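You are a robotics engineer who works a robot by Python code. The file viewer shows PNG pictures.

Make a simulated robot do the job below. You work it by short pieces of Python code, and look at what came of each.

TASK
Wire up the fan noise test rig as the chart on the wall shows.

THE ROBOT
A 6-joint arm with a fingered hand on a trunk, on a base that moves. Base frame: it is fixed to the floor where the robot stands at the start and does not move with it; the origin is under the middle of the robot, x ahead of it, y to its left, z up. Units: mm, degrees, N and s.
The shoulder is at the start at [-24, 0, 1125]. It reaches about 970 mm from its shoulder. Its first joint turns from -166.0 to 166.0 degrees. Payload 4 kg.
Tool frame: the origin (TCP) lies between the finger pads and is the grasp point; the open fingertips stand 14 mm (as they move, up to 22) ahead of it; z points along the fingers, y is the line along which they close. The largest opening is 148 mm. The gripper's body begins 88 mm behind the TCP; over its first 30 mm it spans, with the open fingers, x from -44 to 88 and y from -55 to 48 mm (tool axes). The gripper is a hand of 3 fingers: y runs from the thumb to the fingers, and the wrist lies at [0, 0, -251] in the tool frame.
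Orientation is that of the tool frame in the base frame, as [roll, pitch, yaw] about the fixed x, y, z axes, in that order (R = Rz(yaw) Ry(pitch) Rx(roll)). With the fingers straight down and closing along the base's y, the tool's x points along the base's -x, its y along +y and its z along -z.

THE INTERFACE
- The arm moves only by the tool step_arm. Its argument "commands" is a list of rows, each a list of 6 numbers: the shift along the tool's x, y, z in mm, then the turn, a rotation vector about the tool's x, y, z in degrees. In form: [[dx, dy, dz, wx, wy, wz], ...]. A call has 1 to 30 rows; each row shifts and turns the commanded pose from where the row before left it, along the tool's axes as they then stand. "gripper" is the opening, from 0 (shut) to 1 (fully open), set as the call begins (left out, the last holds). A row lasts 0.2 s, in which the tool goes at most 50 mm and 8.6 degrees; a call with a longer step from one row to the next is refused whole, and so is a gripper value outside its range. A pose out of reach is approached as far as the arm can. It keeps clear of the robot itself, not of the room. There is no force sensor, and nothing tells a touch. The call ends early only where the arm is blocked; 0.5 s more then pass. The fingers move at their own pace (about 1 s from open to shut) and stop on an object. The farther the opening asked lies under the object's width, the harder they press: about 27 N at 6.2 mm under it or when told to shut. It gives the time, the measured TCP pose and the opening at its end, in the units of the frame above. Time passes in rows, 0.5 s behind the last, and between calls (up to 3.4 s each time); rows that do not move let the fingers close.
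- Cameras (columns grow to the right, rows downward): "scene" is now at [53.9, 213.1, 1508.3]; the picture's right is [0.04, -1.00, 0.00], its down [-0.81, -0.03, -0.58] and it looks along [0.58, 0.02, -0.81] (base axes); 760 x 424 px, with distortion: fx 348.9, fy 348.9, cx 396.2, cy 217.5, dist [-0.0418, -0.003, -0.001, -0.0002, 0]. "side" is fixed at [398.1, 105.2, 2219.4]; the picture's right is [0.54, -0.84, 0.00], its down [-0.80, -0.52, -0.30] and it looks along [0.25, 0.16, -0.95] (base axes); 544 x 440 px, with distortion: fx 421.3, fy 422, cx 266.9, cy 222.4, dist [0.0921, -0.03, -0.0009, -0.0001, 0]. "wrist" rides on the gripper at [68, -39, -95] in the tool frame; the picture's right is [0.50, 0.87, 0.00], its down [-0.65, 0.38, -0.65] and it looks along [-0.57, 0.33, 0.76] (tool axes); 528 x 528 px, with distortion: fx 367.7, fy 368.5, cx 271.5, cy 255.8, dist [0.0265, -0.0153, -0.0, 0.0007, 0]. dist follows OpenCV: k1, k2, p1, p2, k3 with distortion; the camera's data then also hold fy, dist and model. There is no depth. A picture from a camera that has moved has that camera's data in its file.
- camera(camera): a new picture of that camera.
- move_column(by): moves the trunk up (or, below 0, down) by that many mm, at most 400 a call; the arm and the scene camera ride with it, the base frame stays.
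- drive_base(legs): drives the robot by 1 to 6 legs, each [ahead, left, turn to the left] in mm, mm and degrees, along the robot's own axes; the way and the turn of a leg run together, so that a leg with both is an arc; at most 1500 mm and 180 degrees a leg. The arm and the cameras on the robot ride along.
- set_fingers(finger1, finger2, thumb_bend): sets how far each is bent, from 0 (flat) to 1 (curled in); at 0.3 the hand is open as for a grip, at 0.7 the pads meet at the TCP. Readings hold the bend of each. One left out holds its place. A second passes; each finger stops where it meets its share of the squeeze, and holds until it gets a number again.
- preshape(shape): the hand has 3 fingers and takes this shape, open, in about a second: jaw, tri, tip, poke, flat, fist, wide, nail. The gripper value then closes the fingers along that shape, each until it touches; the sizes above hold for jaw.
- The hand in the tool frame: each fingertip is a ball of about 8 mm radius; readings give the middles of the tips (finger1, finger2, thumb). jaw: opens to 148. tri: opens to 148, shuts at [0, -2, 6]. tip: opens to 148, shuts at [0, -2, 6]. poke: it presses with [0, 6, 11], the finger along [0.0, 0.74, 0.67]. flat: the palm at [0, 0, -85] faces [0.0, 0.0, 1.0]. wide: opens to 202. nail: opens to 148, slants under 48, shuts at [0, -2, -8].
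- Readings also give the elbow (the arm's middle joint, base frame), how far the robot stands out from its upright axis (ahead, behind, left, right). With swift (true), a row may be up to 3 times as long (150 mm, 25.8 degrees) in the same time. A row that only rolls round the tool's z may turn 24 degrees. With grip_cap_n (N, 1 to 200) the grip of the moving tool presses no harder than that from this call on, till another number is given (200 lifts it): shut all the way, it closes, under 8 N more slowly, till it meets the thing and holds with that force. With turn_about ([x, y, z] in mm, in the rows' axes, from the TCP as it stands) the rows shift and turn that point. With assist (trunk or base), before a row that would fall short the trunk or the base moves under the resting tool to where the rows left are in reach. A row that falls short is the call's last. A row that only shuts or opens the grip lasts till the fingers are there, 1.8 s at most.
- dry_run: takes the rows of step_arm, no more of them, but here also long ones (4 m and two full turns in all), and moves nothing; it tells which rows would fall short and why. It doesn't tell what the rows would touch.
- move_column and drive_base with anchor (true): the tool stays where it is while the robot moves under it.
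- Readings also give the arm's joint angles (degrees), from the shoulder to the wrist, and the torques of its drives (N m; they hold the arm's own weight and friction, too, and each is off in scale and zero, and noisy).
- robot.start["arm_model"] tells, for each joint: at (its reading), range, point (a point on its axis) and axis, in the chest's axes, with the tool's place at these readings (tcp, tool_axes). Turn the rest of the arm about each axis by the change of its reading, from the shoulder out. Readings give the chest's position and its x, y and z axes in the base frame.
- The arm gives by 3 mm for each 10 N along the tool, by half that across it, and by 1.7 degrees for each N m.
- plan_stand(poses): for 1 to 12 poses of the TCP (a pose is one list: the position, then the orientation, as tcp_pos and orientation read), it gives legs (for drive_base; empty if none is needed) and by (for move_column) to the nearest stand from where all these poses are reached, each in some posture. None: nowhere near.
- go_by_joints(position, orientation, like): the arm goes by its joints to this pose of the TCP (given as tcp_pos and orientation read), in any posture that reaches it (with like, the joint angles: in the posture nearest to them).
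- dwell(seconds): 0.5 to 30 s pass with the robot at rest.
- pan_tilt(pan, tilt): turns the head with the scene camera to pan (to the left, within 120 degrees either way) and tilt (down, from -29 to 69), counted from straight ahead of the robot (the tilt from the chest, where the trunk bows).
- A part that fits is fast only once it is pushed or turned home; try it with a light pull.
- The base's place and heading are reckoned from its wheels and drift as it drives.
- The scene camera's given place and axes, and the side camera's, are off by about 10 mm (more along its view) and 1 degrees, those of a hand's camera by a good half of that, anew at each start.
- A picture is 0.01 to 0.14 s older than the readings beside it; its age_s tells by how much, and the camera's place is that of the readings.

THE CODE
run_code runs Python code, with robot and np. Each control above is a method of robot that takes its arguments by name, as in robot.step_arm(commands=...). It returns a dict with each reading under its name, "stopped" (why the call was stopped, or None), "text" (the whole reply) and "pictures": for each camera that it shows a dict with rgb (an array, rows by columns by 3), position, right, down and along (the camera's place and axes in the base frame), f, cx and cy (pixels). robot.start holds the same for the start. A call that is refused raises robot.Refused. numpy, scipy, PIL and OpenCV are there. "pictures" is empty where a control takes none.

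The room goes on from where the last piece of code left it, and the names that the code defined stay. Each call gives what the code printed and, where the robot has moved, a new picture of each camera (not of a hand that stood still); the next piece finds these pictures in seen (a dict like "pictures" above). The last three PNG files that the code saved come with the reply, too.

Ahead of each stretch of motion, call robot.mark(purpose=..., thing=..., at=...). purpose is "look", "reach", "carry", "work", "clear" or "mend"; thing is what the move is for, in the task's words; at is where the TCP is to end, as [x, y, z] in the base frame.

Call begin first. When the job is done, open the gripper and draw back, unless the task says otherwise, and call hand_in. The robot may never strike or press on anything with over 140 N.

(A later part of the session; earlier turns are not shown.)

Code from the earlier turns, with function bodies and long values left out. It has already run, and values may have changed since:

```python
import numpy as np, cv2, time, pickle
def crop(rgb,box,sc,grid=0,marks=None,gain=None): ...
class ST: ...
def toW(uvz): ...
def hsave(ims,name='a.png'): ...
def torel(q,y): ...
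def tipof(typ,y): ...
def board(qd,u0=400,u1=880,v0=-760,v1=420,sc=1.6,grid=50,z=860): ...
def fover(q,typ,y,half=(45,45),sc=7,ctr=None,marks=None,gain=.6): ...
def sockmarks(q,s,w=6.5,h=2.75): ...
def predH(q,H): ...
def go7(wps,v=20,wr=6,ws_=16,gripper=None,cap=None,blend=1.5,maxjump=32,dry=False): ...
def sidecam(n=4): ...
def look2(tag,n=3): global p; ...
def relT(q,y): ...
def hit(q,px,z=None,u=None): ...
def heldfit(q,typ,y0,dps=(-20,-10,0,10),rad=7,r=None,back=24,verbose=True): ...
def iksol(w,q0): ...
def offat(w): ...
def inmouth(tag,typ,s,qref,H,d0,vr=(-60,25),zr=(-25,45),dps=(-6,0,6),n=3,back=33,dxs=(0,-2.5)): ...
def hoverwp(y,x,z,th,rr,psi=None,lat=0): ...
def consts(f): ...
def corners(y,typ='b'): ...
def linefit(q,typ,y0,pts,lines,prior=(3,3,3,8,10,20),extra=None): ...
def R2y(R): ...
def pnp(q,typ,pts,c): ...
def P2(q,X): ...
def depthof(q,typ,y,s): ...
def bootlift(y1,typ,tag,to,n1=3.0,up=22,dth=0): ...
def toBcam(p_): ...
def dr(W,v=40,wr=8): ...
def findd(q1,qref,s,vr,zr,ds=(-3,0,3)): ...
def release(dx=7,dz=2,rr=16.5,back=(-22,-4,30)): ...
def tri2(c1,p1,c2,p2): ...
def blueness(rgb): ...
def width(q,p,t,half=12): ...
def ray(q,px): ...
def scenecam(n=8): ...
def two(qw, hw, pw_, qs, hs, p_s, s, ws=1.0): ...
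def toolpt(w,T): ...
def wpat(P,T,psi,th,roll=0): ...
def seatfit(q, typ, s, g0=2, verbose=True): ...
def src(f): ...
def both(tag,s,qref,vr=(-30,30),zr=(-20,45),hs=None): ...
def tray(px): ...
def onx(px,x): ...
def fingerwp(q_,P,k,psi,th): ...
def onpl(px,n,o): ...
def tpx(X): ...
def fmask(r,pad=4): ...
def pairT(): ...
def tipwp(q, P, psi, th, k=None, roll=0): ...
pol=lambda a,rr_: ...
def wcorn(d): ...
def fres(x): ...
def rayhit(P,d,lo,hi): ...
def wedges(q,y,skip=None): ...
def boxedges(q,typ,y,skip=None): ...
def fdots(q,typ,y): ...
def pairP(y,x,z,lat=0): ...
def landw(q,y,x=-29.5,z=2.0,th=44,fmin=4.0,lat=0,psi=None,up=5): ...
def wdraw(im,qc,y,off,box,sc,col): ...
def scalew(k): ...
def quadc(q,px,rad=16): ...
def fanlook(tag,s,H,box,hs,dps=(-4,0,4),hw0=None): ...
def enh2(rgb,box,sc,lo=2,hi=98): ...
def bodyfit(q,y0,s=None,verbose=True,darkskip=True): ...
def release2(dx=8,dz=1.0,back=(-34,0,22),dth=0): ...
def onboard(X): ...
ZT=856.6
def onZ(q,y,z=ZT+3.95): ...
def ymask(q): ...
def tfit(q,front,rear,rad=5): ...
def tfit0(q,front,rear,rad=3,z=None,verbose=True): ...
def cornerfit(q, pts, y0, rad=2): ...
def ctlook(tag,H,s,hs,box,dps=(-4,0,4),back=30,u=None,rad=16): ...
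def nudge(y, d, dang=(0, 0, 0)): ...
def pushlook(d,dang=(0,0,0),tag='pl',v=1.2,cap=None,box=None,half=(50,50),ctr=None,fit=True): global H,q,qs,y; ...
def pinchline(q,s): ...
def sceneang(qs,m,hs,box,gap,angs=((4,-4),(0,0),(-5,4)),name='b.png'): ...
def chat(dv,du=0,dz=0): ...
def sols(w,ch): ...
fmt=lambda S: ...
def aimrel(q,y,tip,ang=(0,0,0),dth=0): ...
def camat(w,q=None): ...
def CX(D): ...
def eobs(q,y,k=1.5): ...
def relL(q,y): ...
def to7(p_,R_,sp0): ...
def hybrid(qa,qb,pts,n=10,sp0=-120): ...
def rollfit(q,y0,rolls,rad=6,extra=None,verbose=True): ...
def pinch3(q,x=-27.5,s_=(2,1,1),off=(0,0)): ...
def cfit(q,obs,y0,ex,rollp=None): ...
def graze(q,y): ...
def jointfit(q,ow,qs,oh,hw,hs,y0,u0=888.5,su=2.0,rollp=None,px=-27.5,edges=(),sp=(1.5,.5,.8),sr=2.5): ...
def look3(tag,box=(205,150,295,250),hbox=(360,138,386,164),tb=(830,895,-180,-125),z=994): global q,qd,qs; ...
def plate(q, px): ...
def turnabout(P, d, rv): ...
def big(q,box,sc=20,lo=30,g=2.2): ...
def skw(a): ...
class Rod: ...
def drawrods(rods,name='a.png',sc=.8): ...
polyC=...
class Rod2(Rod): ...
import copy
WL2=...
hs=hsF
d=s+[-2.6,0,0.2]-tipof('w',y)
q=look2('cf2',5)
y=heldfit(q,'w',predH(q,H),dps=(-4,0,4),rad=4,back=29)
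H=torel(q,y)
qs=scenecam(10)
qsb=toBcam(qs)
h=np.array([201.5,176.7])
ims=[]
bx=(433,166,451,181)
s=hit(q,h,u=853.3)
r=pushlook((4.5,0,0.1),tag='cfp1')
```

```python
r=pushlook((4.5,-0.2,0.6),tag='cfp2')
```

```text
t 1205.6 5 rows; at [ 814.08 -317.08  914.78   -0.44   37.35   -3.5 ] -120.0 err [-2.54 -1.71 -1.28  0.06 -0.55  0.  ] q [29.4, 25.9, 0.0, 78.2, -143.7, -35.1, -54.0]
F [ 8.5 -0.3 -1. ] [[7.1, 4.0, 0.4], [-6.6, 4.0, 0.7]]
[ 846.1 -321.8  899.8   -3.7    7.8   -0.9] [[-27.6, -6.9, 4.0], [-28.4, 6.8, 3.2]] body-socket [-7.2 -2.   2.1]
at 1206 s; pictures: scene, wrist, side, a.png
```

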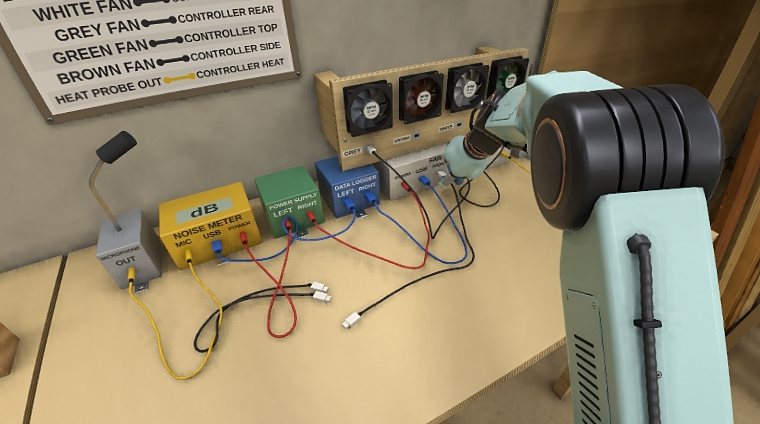

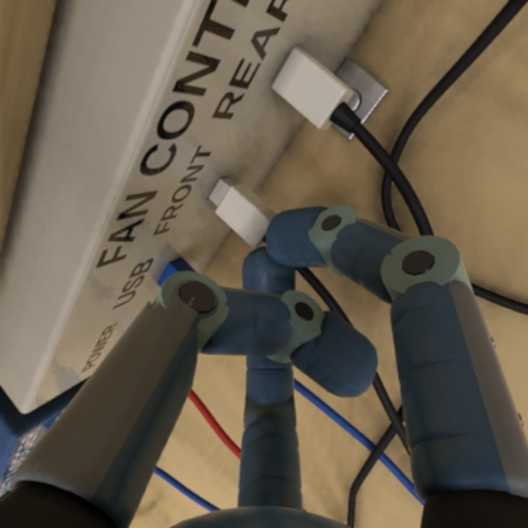

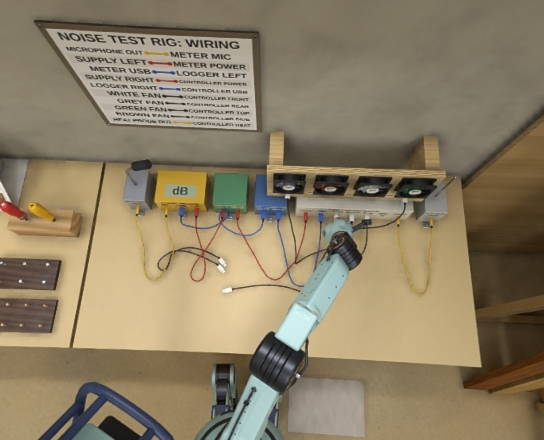

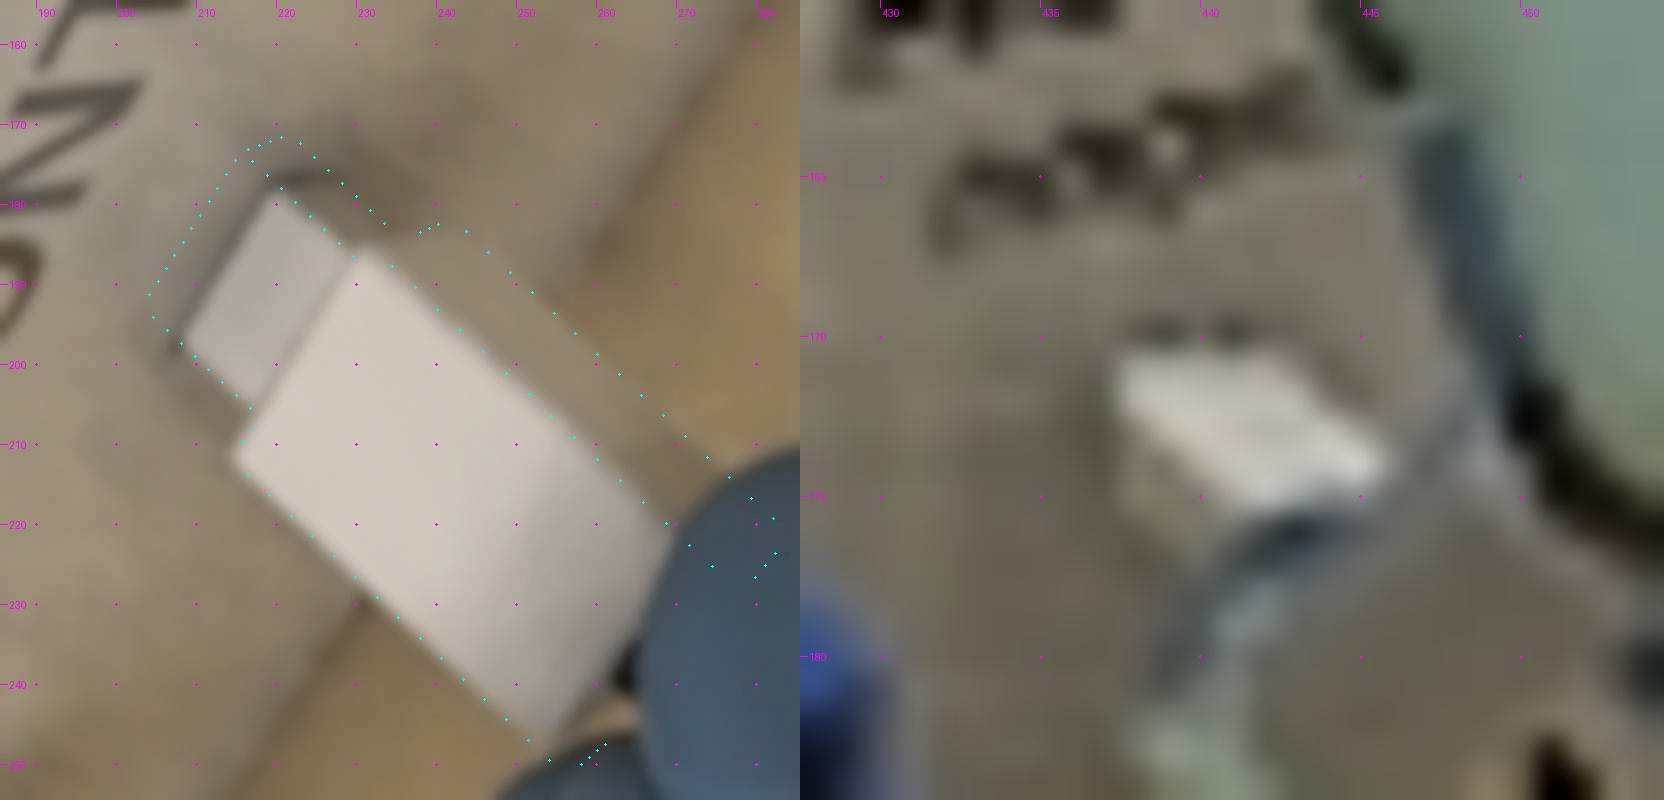

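```python
r=pushlook((5,-0.3,0.9),tag='cfp3')
```

```text
t 1207.1 6 rows; at [ 819.08 -317.38  915.68   -0.44   37.35   -3.5 ] -120.0 err [-2.12 -1.65 -0.01  0.06 -0.25  0.1 ] q [29.4, 26.6, 0.0, 76.8, -143.8, -35.6, -53.5]
F [ 9.5 -1.   0.3] [[7.4, 6.0, 1.0], [-7.0, 5.2, 0.5]]
[ 851.7 -319.2  897.7    1.4    1.8   -1.1] [[-30.1, -7.3, 3.0], [-29.3, 7.1, 3.3]] body-socket [-1.6  0.7 -0. ]
at 1207 s; pictures: scene, wrist, side, a.png
```

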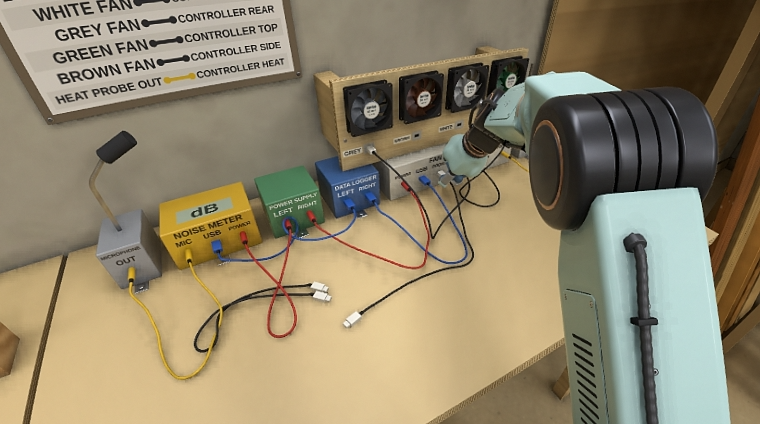

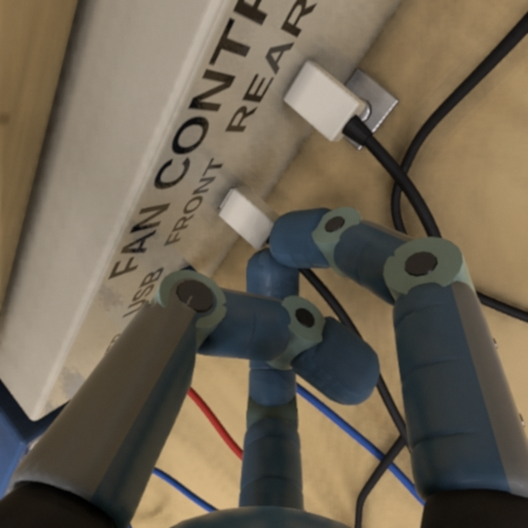

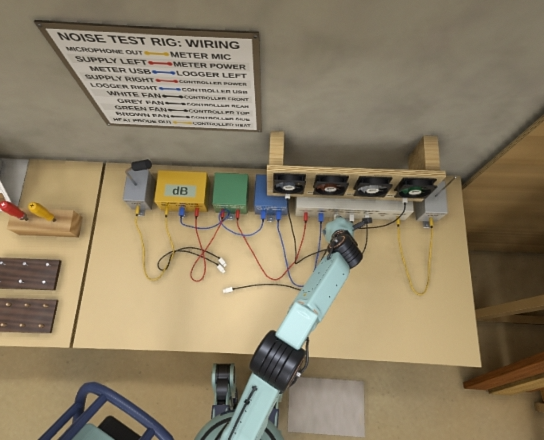

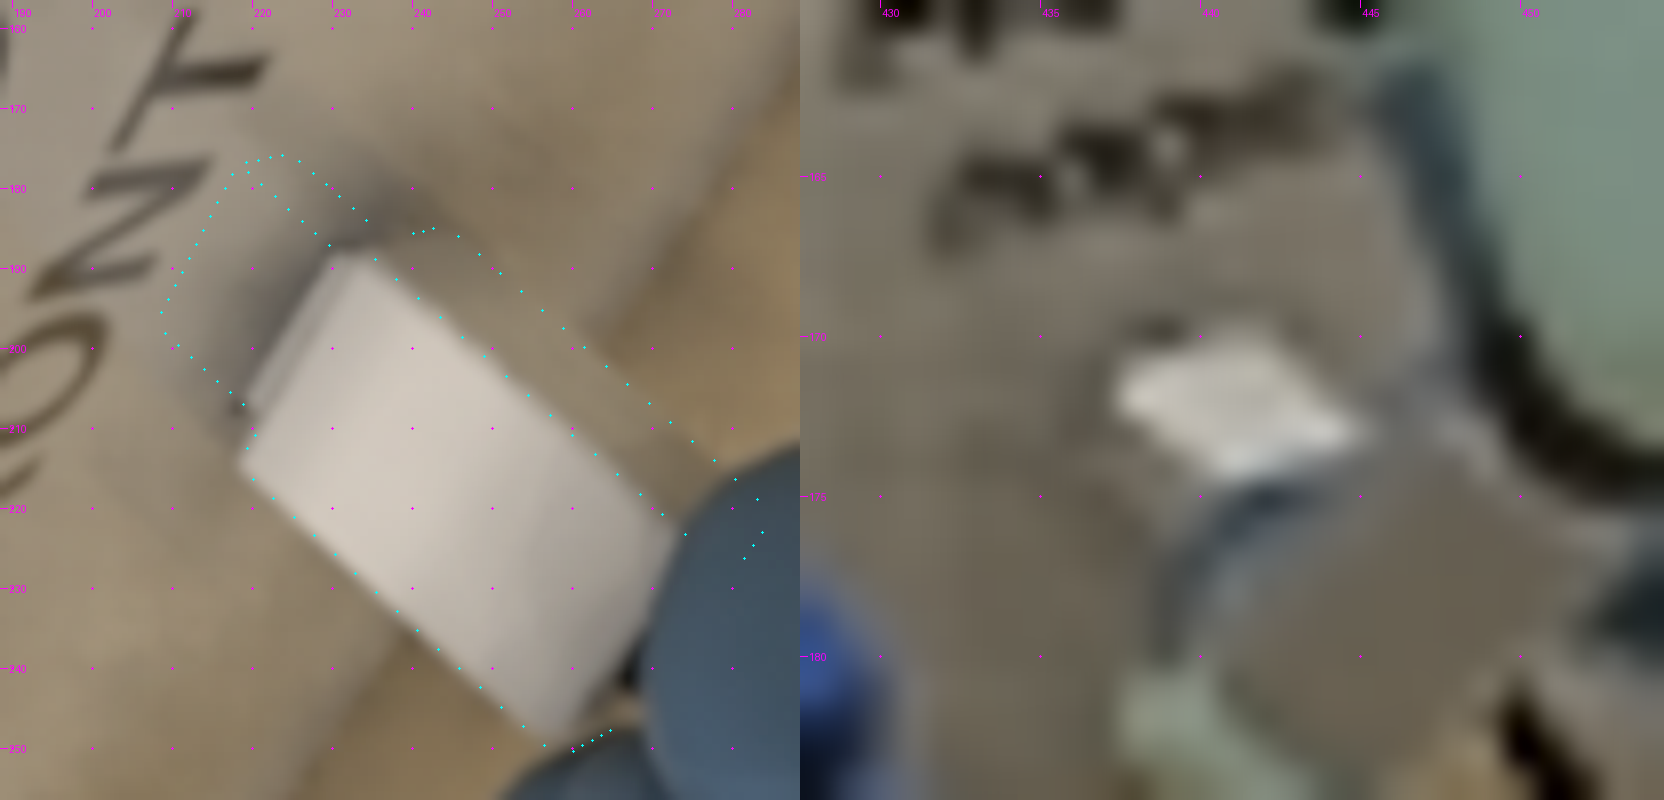

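```python
r=pushlook((5,0,0),tag='cfp4')
```

```text
t 1208.6 6 rows; at [ 824.08 -317.38  915.68   -0.44   37.35   -3.5 ] -120.0 err [-5.88 -1.92  0.09  0.06 -0.25  0.1 ] q [29.1, 27.1, 0.0, 75.9, -144.5, -35.8, -52.7]
F [16.7 -1.4 -2.7] [[5.8, 7.1, 0.8], [-7.8, 7.4, 0.9]]
[ 852.4 -322.4  898.8   -3.     6.7   -1.8] [[-28.5, -6.6, 3.8], [-29.5, 6.9, 3.2]] body-socket [-0.9 -2.6  1. ]
at 1209 s; pictures: scene, wrist, side, a.png
```

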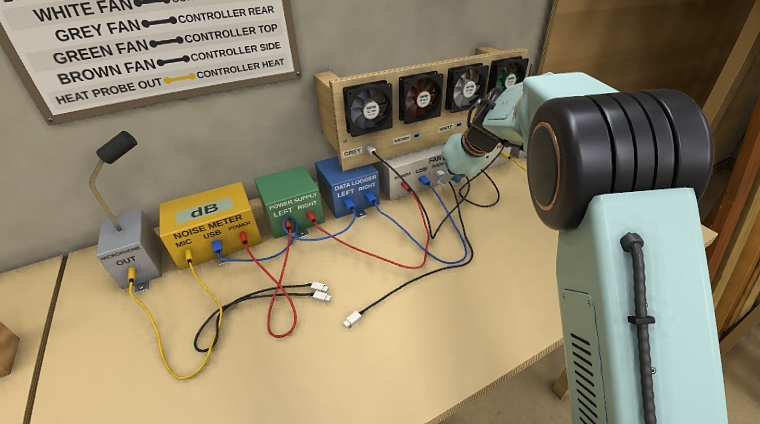

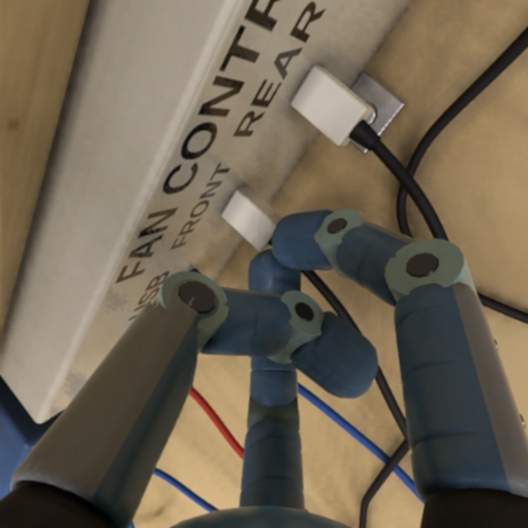

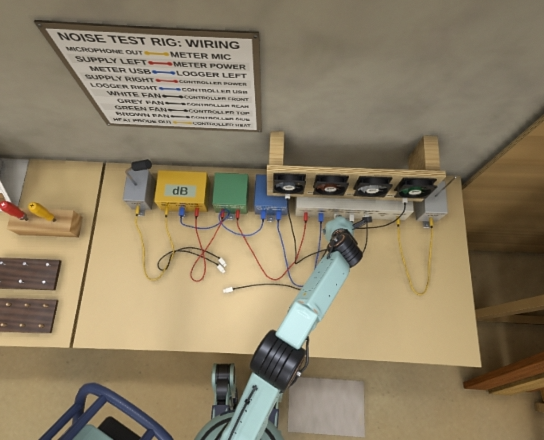

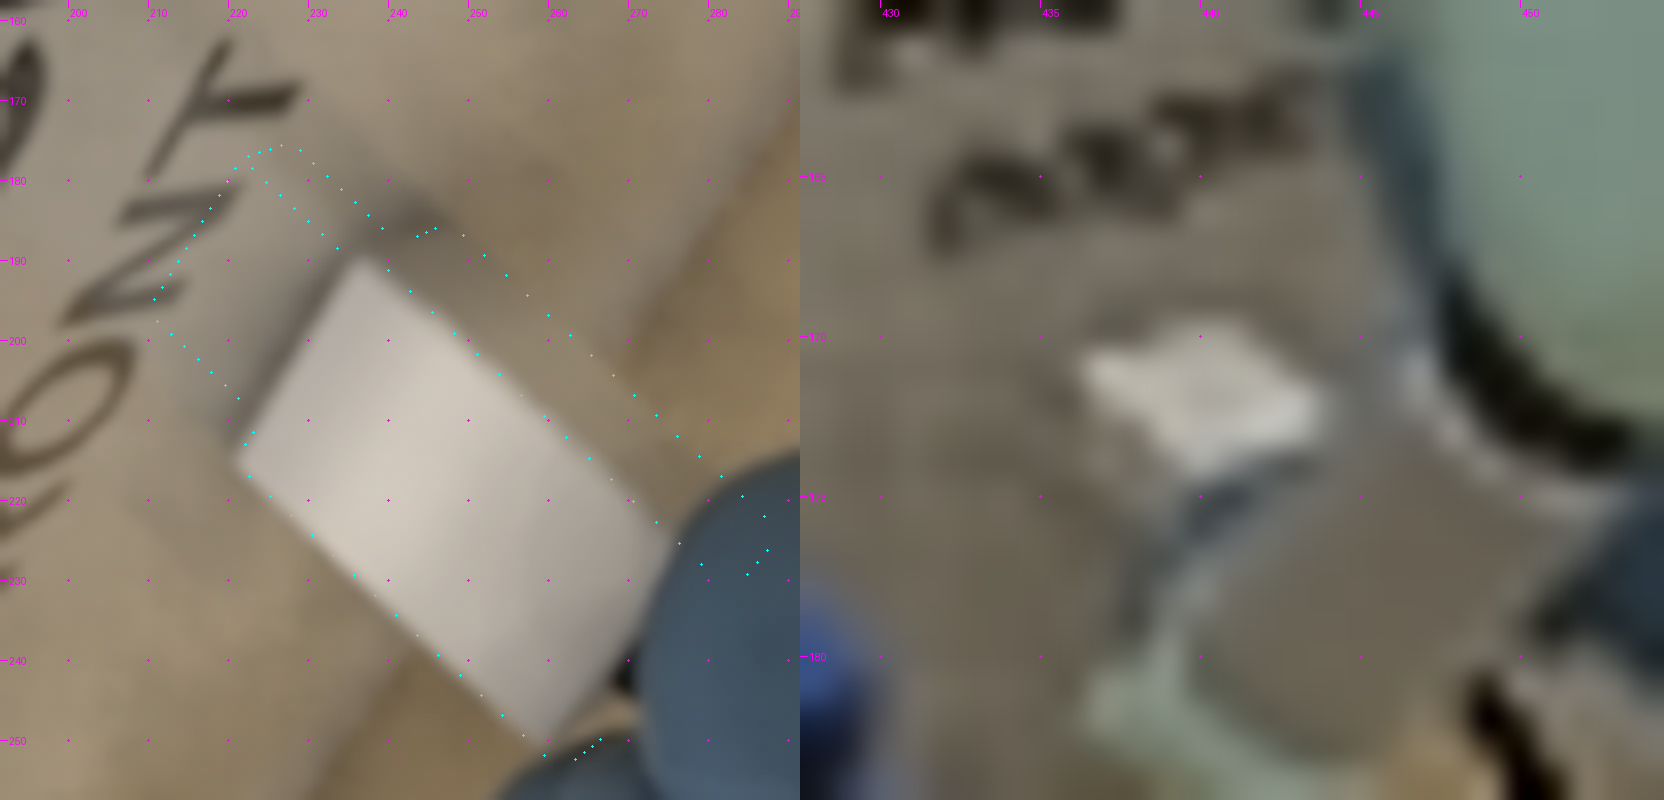

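```python
qd=sidecam(12); board(qd,540,740,-60,140,4.5,25,z=862).save('b.png')
r=release2(dx=9,dz=.8,back=(-42,0,34))
q=look2('cfr',4); crop(q['rgb'],(120,40,340,260),4,grid=20).save('a.png')
```

```text
t 1210.1 5 rows; at [ 815.08 -317.38  914.88   -0.44   37.35   -3.5 ] -120.0 err [ 0.41 -0.55 -1.53 -0.04  0.05  0.1 ] q [29.4, 26.3, 0.0, 77.7, -142.9, -35.0, -54.5]
[-0.69 -0.25 -1.2 ] [[7.0, 2.8, 0.7], [-8.3, 4.3, -0.1]]
[[13.2, 7.3, 6.3], [-12.7, 7.2, 6.2], [0.3, 28.0, -42.5]]
t 1213.7 9 rows; at [ 773.08 -317.38  948.88   -0.44   37.35   -3.5 ] -120.0 err [ 1.96 -1.48 -0.72 -0.04 -0.15  0.2 ] q [32.2, 19.3, 0.0, 84.4, -140.9, -36.9, -57.7]
at 1214 s; pictures: scene, wrist, side, b.png, a.png
```

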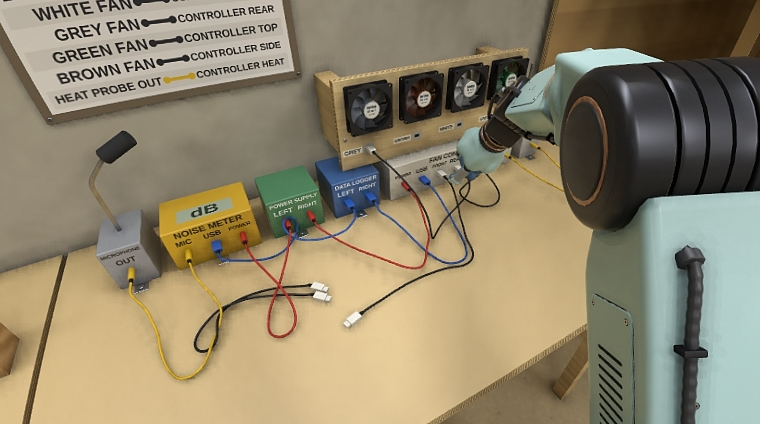

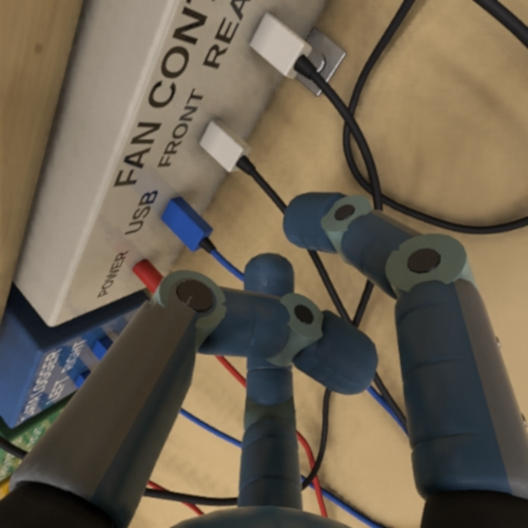

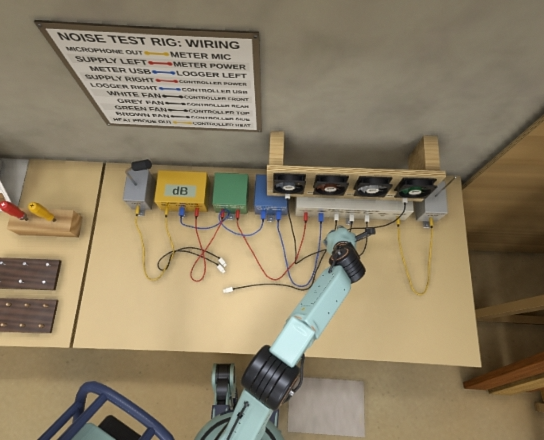

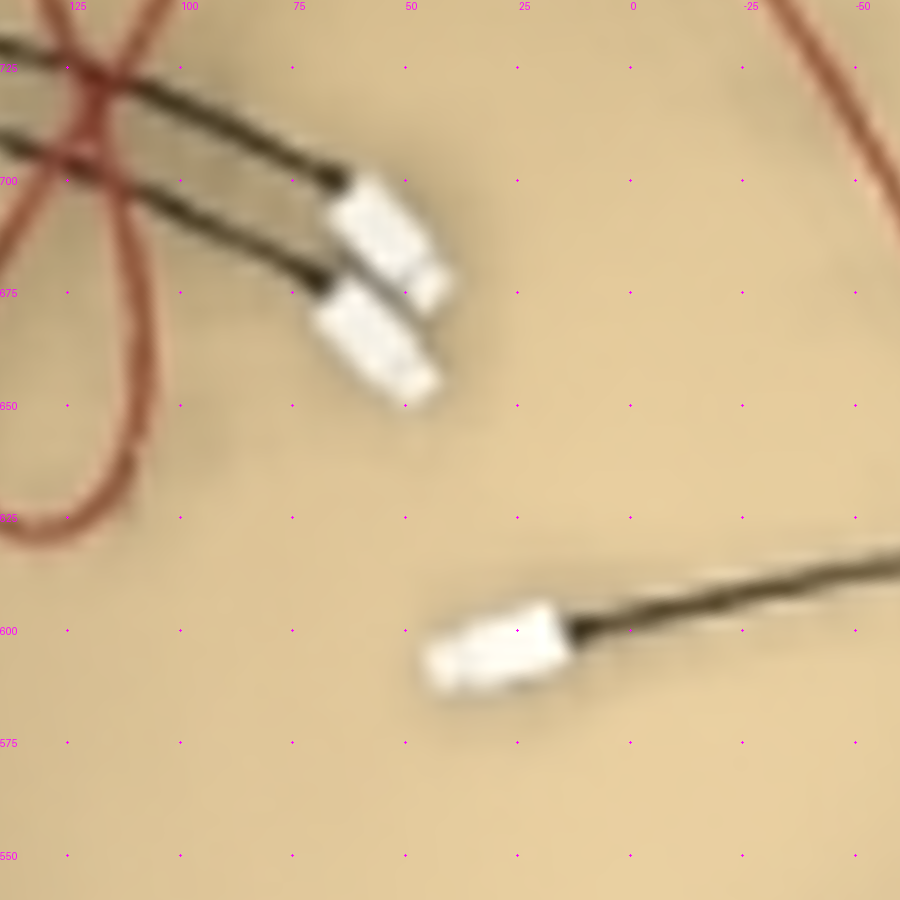

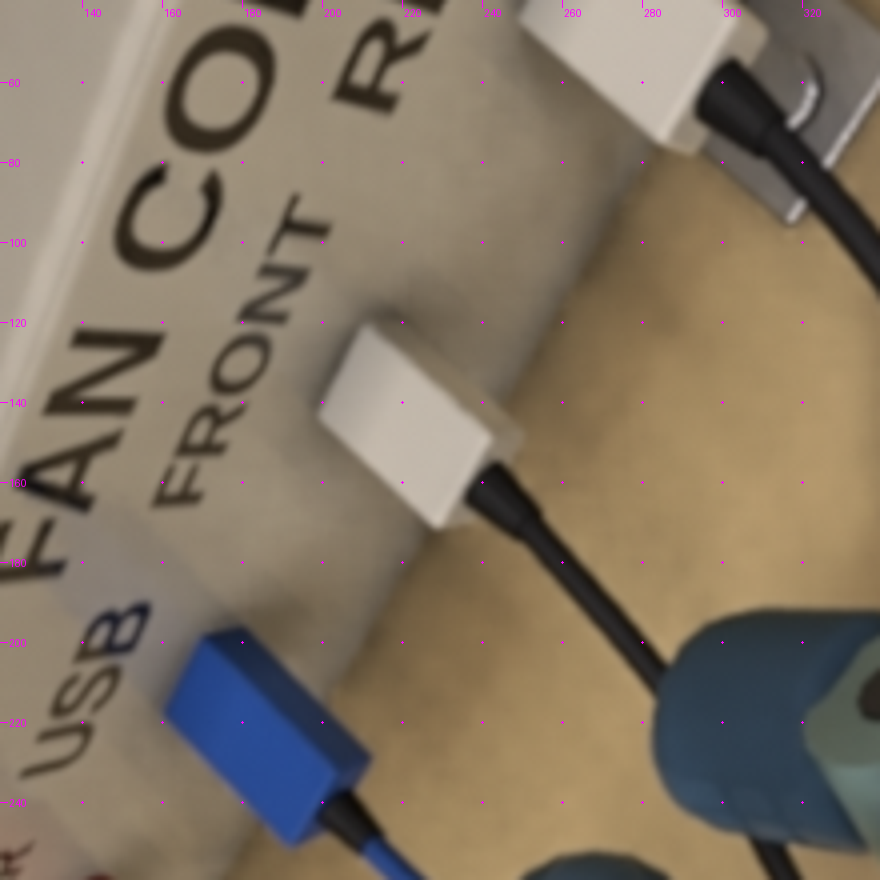

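```python
yC=np.array([594-2,37-4,ZT+4,104,0,0.]); hov=tipwp(None,pairP(yC,-38,26),104,44); print(hov)
W=[np.array([705,-275,972,24,42,0.]),np.array([630,-140,962,72,44,0]),hov+[2,-14,22,-3,0,0],hov]
go7(W,v=[26,36,30,12],wr=8,dry=True); 
robot.mark(purpose="reach", thing=ST.thing, at=list(np.round(toW(hov[:3]),0)))
r=go7(W,v=[26,36,30,12],wr=8)
q=look2('c1',5); crop(q['rgb'],(180,110,380,310),4,grid=20).save('a.png'); print(P2(q,yC[:3]))
```

```text
[603.35 -14.28 906.48 104.    44.     0.  ]
dry 17 0.0 12.2 [[34, 18, 87, -136, -39, -66], [39, 15, 92, -125, -52, -87], [41, 14, 94, -123, -63, -101], [40, 13, 95, -125, -72, -111], [37, 13, 95, -129, -80, -120], [32, 13, 96, -133, -84, -128], [25, 14, 97, -137, -86, -133], [19, 15, 97, -140, -86, -137], [17, 16, 98, -141, -84, -138]] [  17.   16.    0.   98. -141.  -84. -138.]
t 1217.6 17 rows; at [603.35 -14.28 906.48 104.    44.     0.  ] -120.0 err [ 0.06 -0.78 -0.42  0.02 -0.   -0.  ] q [17.2, 16.8, 0.0, 97.3, -140.7, -84.3, -138.5]
[260.   173.83]
at 1218 s; pictures: scene, wrist, side, a.png
```

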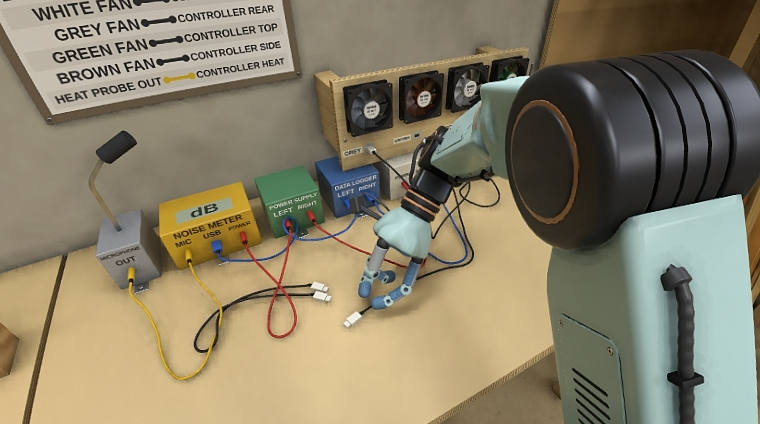

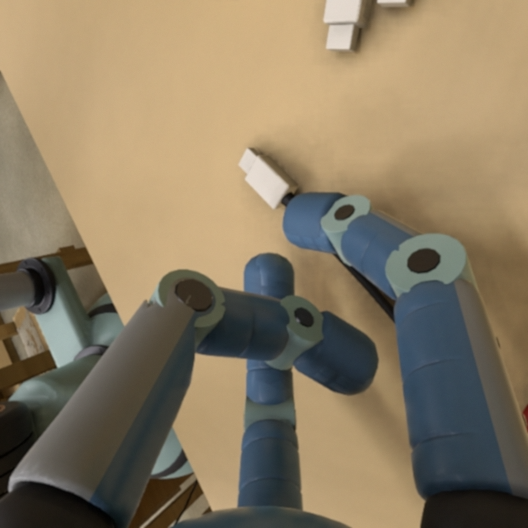

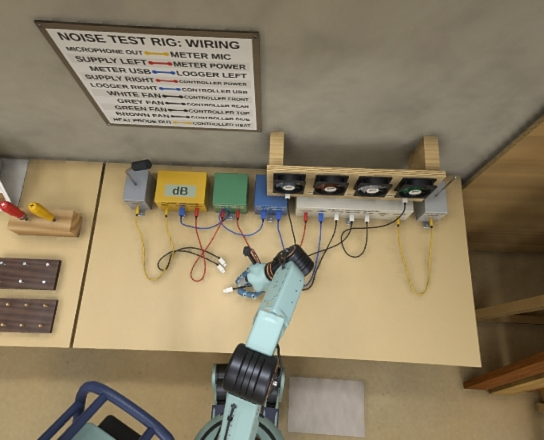

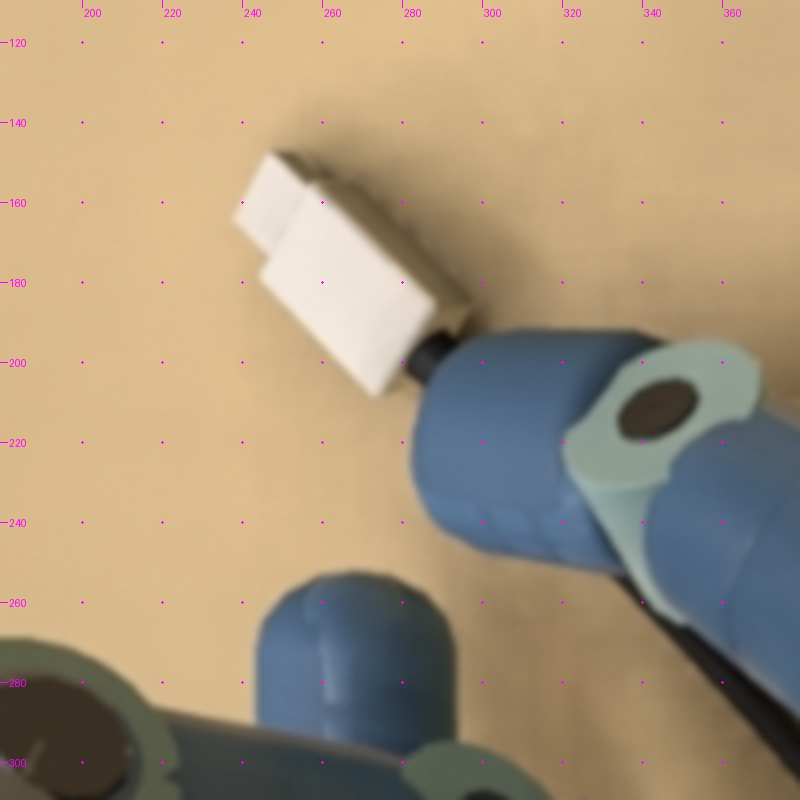

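```python
y=tfit0(q,(251.3,166.5),(281,196.8)); relT(q,y)
fover(q,'w',y,half=(50,50),sc=8).save('b.png')
assert abs(y[3]-104)<8 and abs(y[2]-860)<4
q,y1,rA=landw(q,y,x=-29.3,z=2,th=46)
fover(q,'w',y1,half=(55,55),sc=8).save('a.png')
```

```text
flat [592.84  36.78 861.82 106.96  -2.69  -0.43] +- [0.44 0.32 0.66 0.52 0.97 0.58] n 90 med 0.20
tips in plug frame [[-45.4, -10.3, 22.5], [-44.1, 15.5, 22.9], [-92.1, 5.4, 37.5]]
t 1218.9 5 rows; at [602.55  -0.27 891.36 106.96  46.     0.  ] -120.0 err [-0.04 -1.92 -1.79 -0.04 -0.1   0.2 ] q [15.5, 19.1, 0.0, 97.4, -140.4, -84.3, -140.7]
tips in plug frame [[-30.0, -12.5, 6.3], [-29.4, 13.4, 6.8], [-78.5, 1.2, 19.5]]
t 1220.0 3 rows; at [603.25  -0.17 884.81 108.1   46.     0.  ] -120.0 err [ 1.55 -0.64 -1.34 -0.38 -0.1   0.2 ] q [15.2, 20.1, 0.0, 96.8, -140.7, -84.3, -141.2]
[ 0.72 -0.48 -0.36] [ 13.    6.1   6.  -12.5   6.4   5.8]
t 1220.7 2 rows; at [603.25  -0.17 883.51 108.1   46.     0.  ] -120.0 err [ 1.42 -1.04 -0.54 -0.38 -0.1   0.1 ] q [15.3, 20.1, 0.0, 96.8, -140.7, -84.2, -141.4]
[ 0.33 -0.28 -4.57] [ 14.    6.2   6.4 -13.    6.1   5.5]
flat [592.64  36.73 862.19 109.44  -5.2   -1.03] +- [0.48 0.25 0.56 0.67 0.91 0.52] n 79 med 0.17
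tips in plug frame [[-29.2, -13.2, -1.1], [-29.1, 13.7, 0.1], [-78.2, 1.5, 9.3]]
at 1221 s; pictures: scene, wrist, side, b.png, a.png
```

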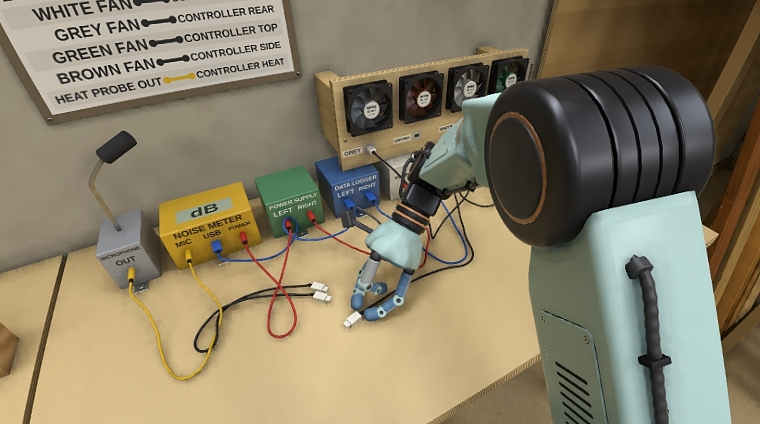

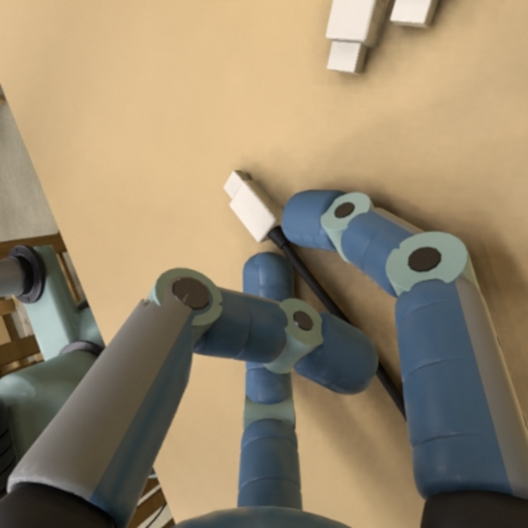

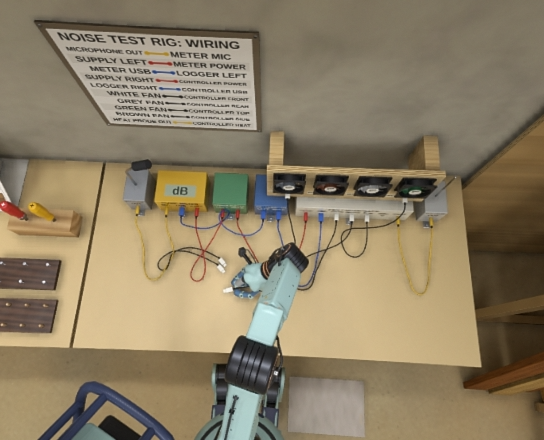

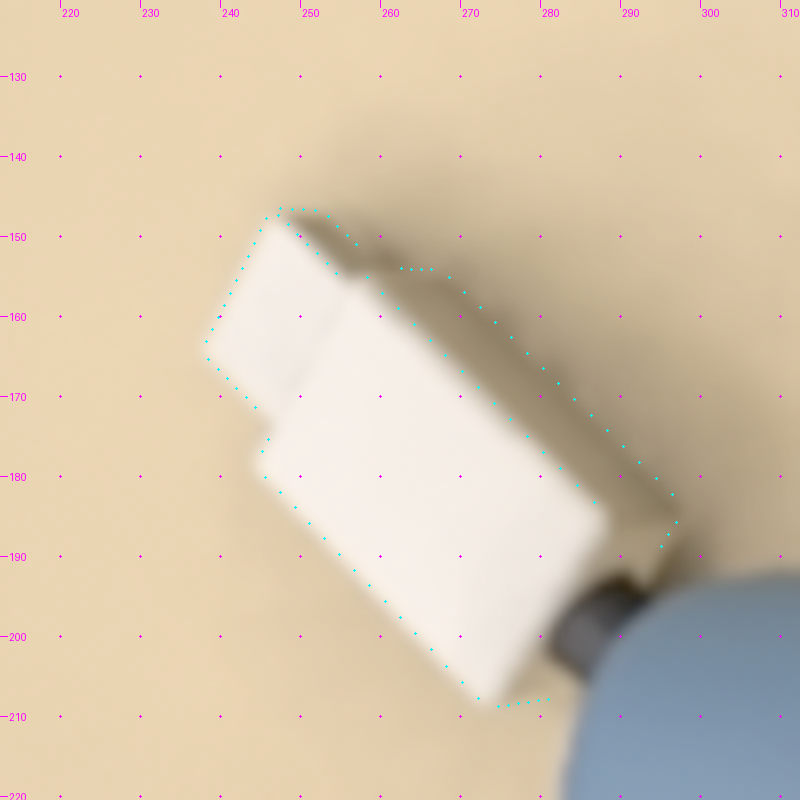

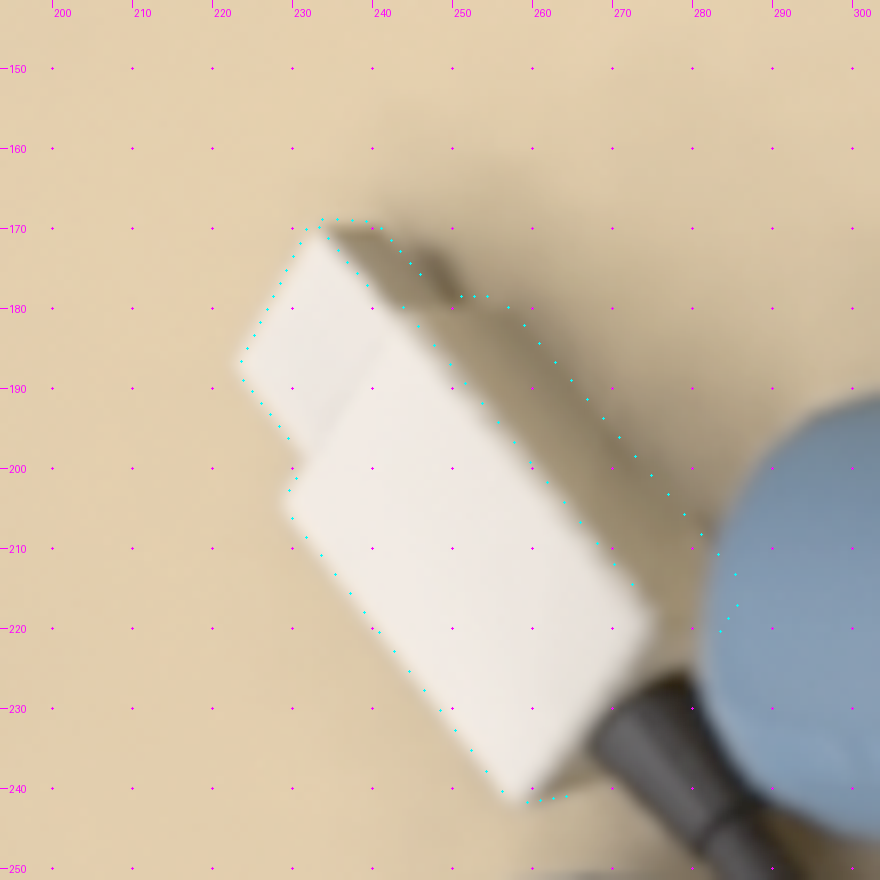

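```python
H=torel(q,y1)
r=bootlift(y1,'w','c1',(800,-396,1012))
q=look2('c1h',5); y=heldfit(q,'w',predH(q,H),dps=(-20,-10,0,10),rad=7,back=29); H=torel(q,y)
fover(q,'w',y,half=(55,55),sc=8).save('a.png')
```

```text
[[7.3, 2.7, 2.2], [-8.0, 3.3, 2.5], [-0.3, 27.8, -42.1]]
t 1223.1 5 rows; at [603.25  -0.17 886.51 108.1   46.     0.  ] -120.0 err [ 0.25 -1.04 -1.64 -0.28 -0.1  -0.  ] q [15.2, 19.8, 0.0, 96.9, -140.7, -84.3, -141.2]
[[7.3, 2.7, 2.2], [-8.0, 3.3, 2.5], [-0.3, 27.8, -42.1]]
t 1224.5 5 rows; at [603.25  -0.17 891.51 108.1   46.     0.  ] -120.0 err [ 0.59  0.07 -1.64 -0.18 -0.1   0.2 ] q [15.2, 19.5, 0.0, 96.6, -140.8, -84.9, -140.7]
[[7.3, 2.7, 2.2], [-8.0, 3.3, 2.5], [-0.6, 27.3, -42.0]]
t 1225.7 5 rows; at [603.25  -0.17 905.51 108.1   46.     0.  ] -120.0 err [ 0.84 -0.66 -2.83 -0.18 -0.2   0.1 ] q [15.3, 18.5, 0.0, 95.8, -140.9, -86.3, -139.7]
[[7.3, 2.7, 2.2], [-8.0, 3.3, 2.5], [0.2, 28.3, -42.0]]
flat [594.34  38.13 887.88 106.51   1.78  -8.04] +- [0.57 0.36 0.62 0.83 1.2  0.53] n 78 med 0.10
score 42.9 [[-28.4, -7.7, 1.3], [-29.0, 7.5, 2.9], [-77.7, -3.9, 16.0]] th_eff 44.2
at 1226 s; pictures: scene, wrist, side, a.png
```

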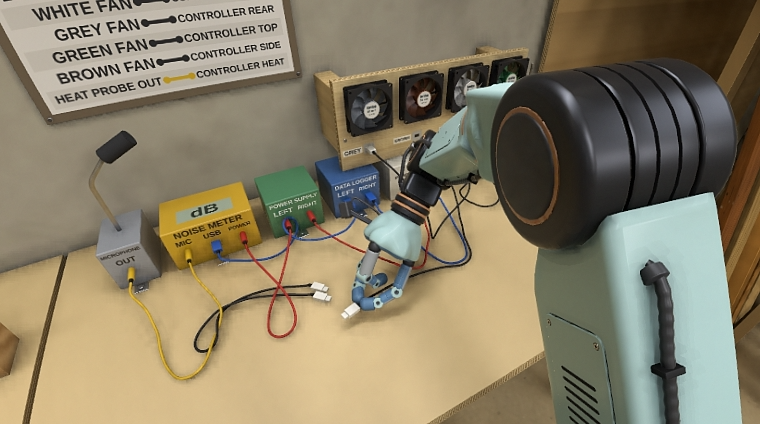

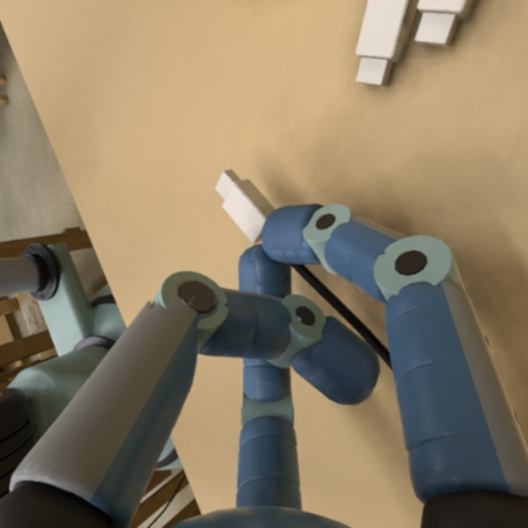

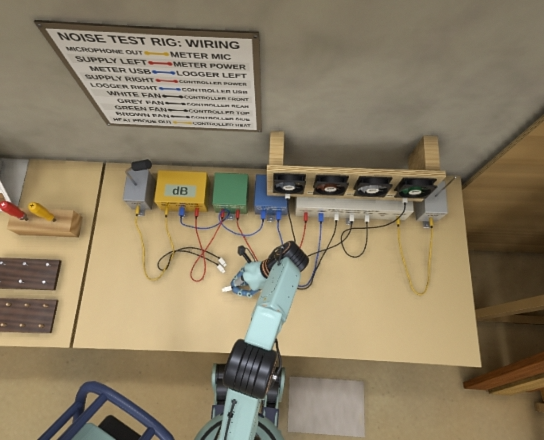

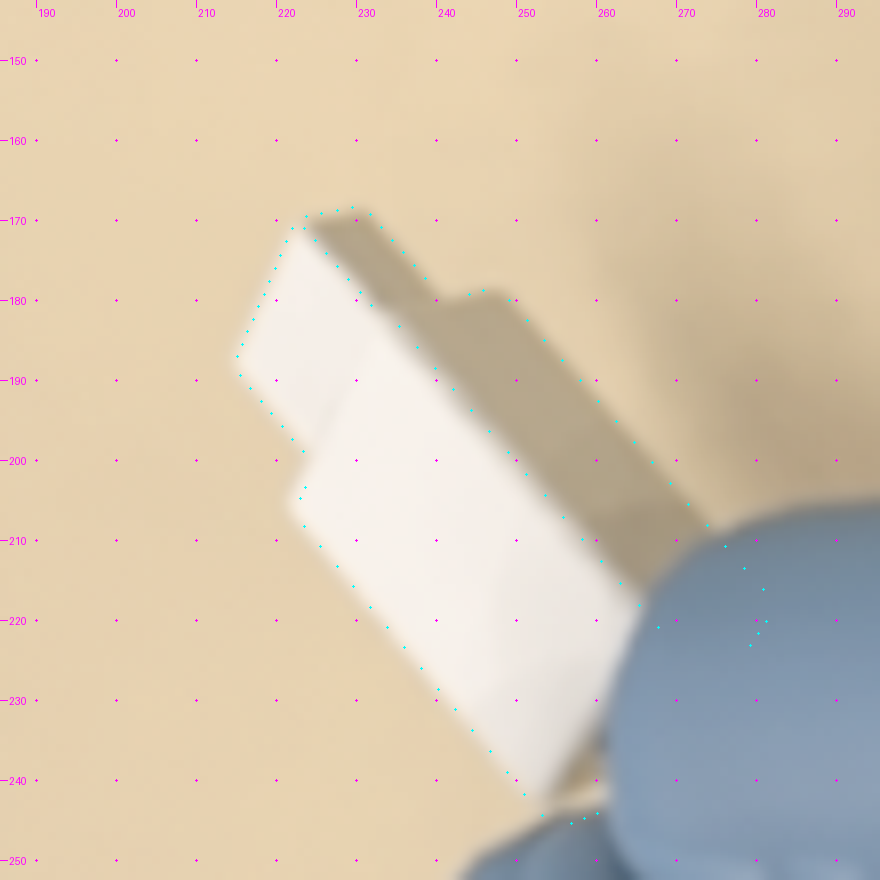

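```python
base=Rod2(polyC[::-1],60,60,mu=.5,gj=2).run(WL2,ds=7); print(base.res())
V={'a':[(598,15,30,106),(590,-60,50,85),(620,-200,80,45),(700,-340,120,12),(790,-396,140,0),(858,-396,136,0)],
   'b':[(598,15,30,106),(640,-60,70,95),(700,-200,120,60),(760,-330,140,20),(800,-396,140,0),(858,-396,136,0)],
   'c':[(598,15,30,106),(640,-20,40,75),(700,-130,60,40),(740,-270,110,12),(795,-390,140,0),(858,-396,136,0)],
   'd':[(598,15,30,106),(600,-80,100,100),(630,-230,150,75),(700,-360,150,35),(790,-396,140,0),(858,-396,136,0)]}
rods=[]
for k,W2 in V.items():
    s2=copy.deepcopy(base).run2(W2,ds=7); s2.tag=k; rods.append(s2); T=np.array(s2.tq); print(k,np.round(T[::7,0]).astype(int),np.round(T[::7,1]).astype(int),np.round(T[::7,2]).astype(int),np.round(T[-1],1))
drawrods(rods)
```

```text
[597, 58, 105, 0]
a [ 0  0 -1 -2 -3  0 12 15  8  5  3  3  2] [ 5 15 21 27 35 47 40 33 33 31 30 29 28] [ -2 -12 -24 -32 -37 -26   4   7  19  20  20  16  13] [ 2.6 28.3 13.2]
b [ 0  0  1  3  6 11 10  6  5  3  3  2] [ 5 16 22 28 33 37 37 35 33 31 30 29] [ -2 -11 -17 -22 -24 -17   0  14  16  19  18  14] [ 2.6 28.3 13.2]
c [ 0  0 -1 -1 -1 -1 -1 -1  0  1  1  2  2] [ 5 15 18 20 22 24 27 28 30 30 29 29 28] [ -2 -11 -15 -15  -9   1   8   8   8   8  10  10   9] [ 1.9 28.3  8.7]
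d [ 0  0  1  2  4  7  9 13 10  6  4  3  3] [ 5 16 25 33 40 44 40 29 33 36 34 30 29] [ -2 -12 -19 -21 -20 -10   5  10  16  25  26  19  15] [ 2.6 28.3 13.6]
at 1226 s; pictures: a.png
```

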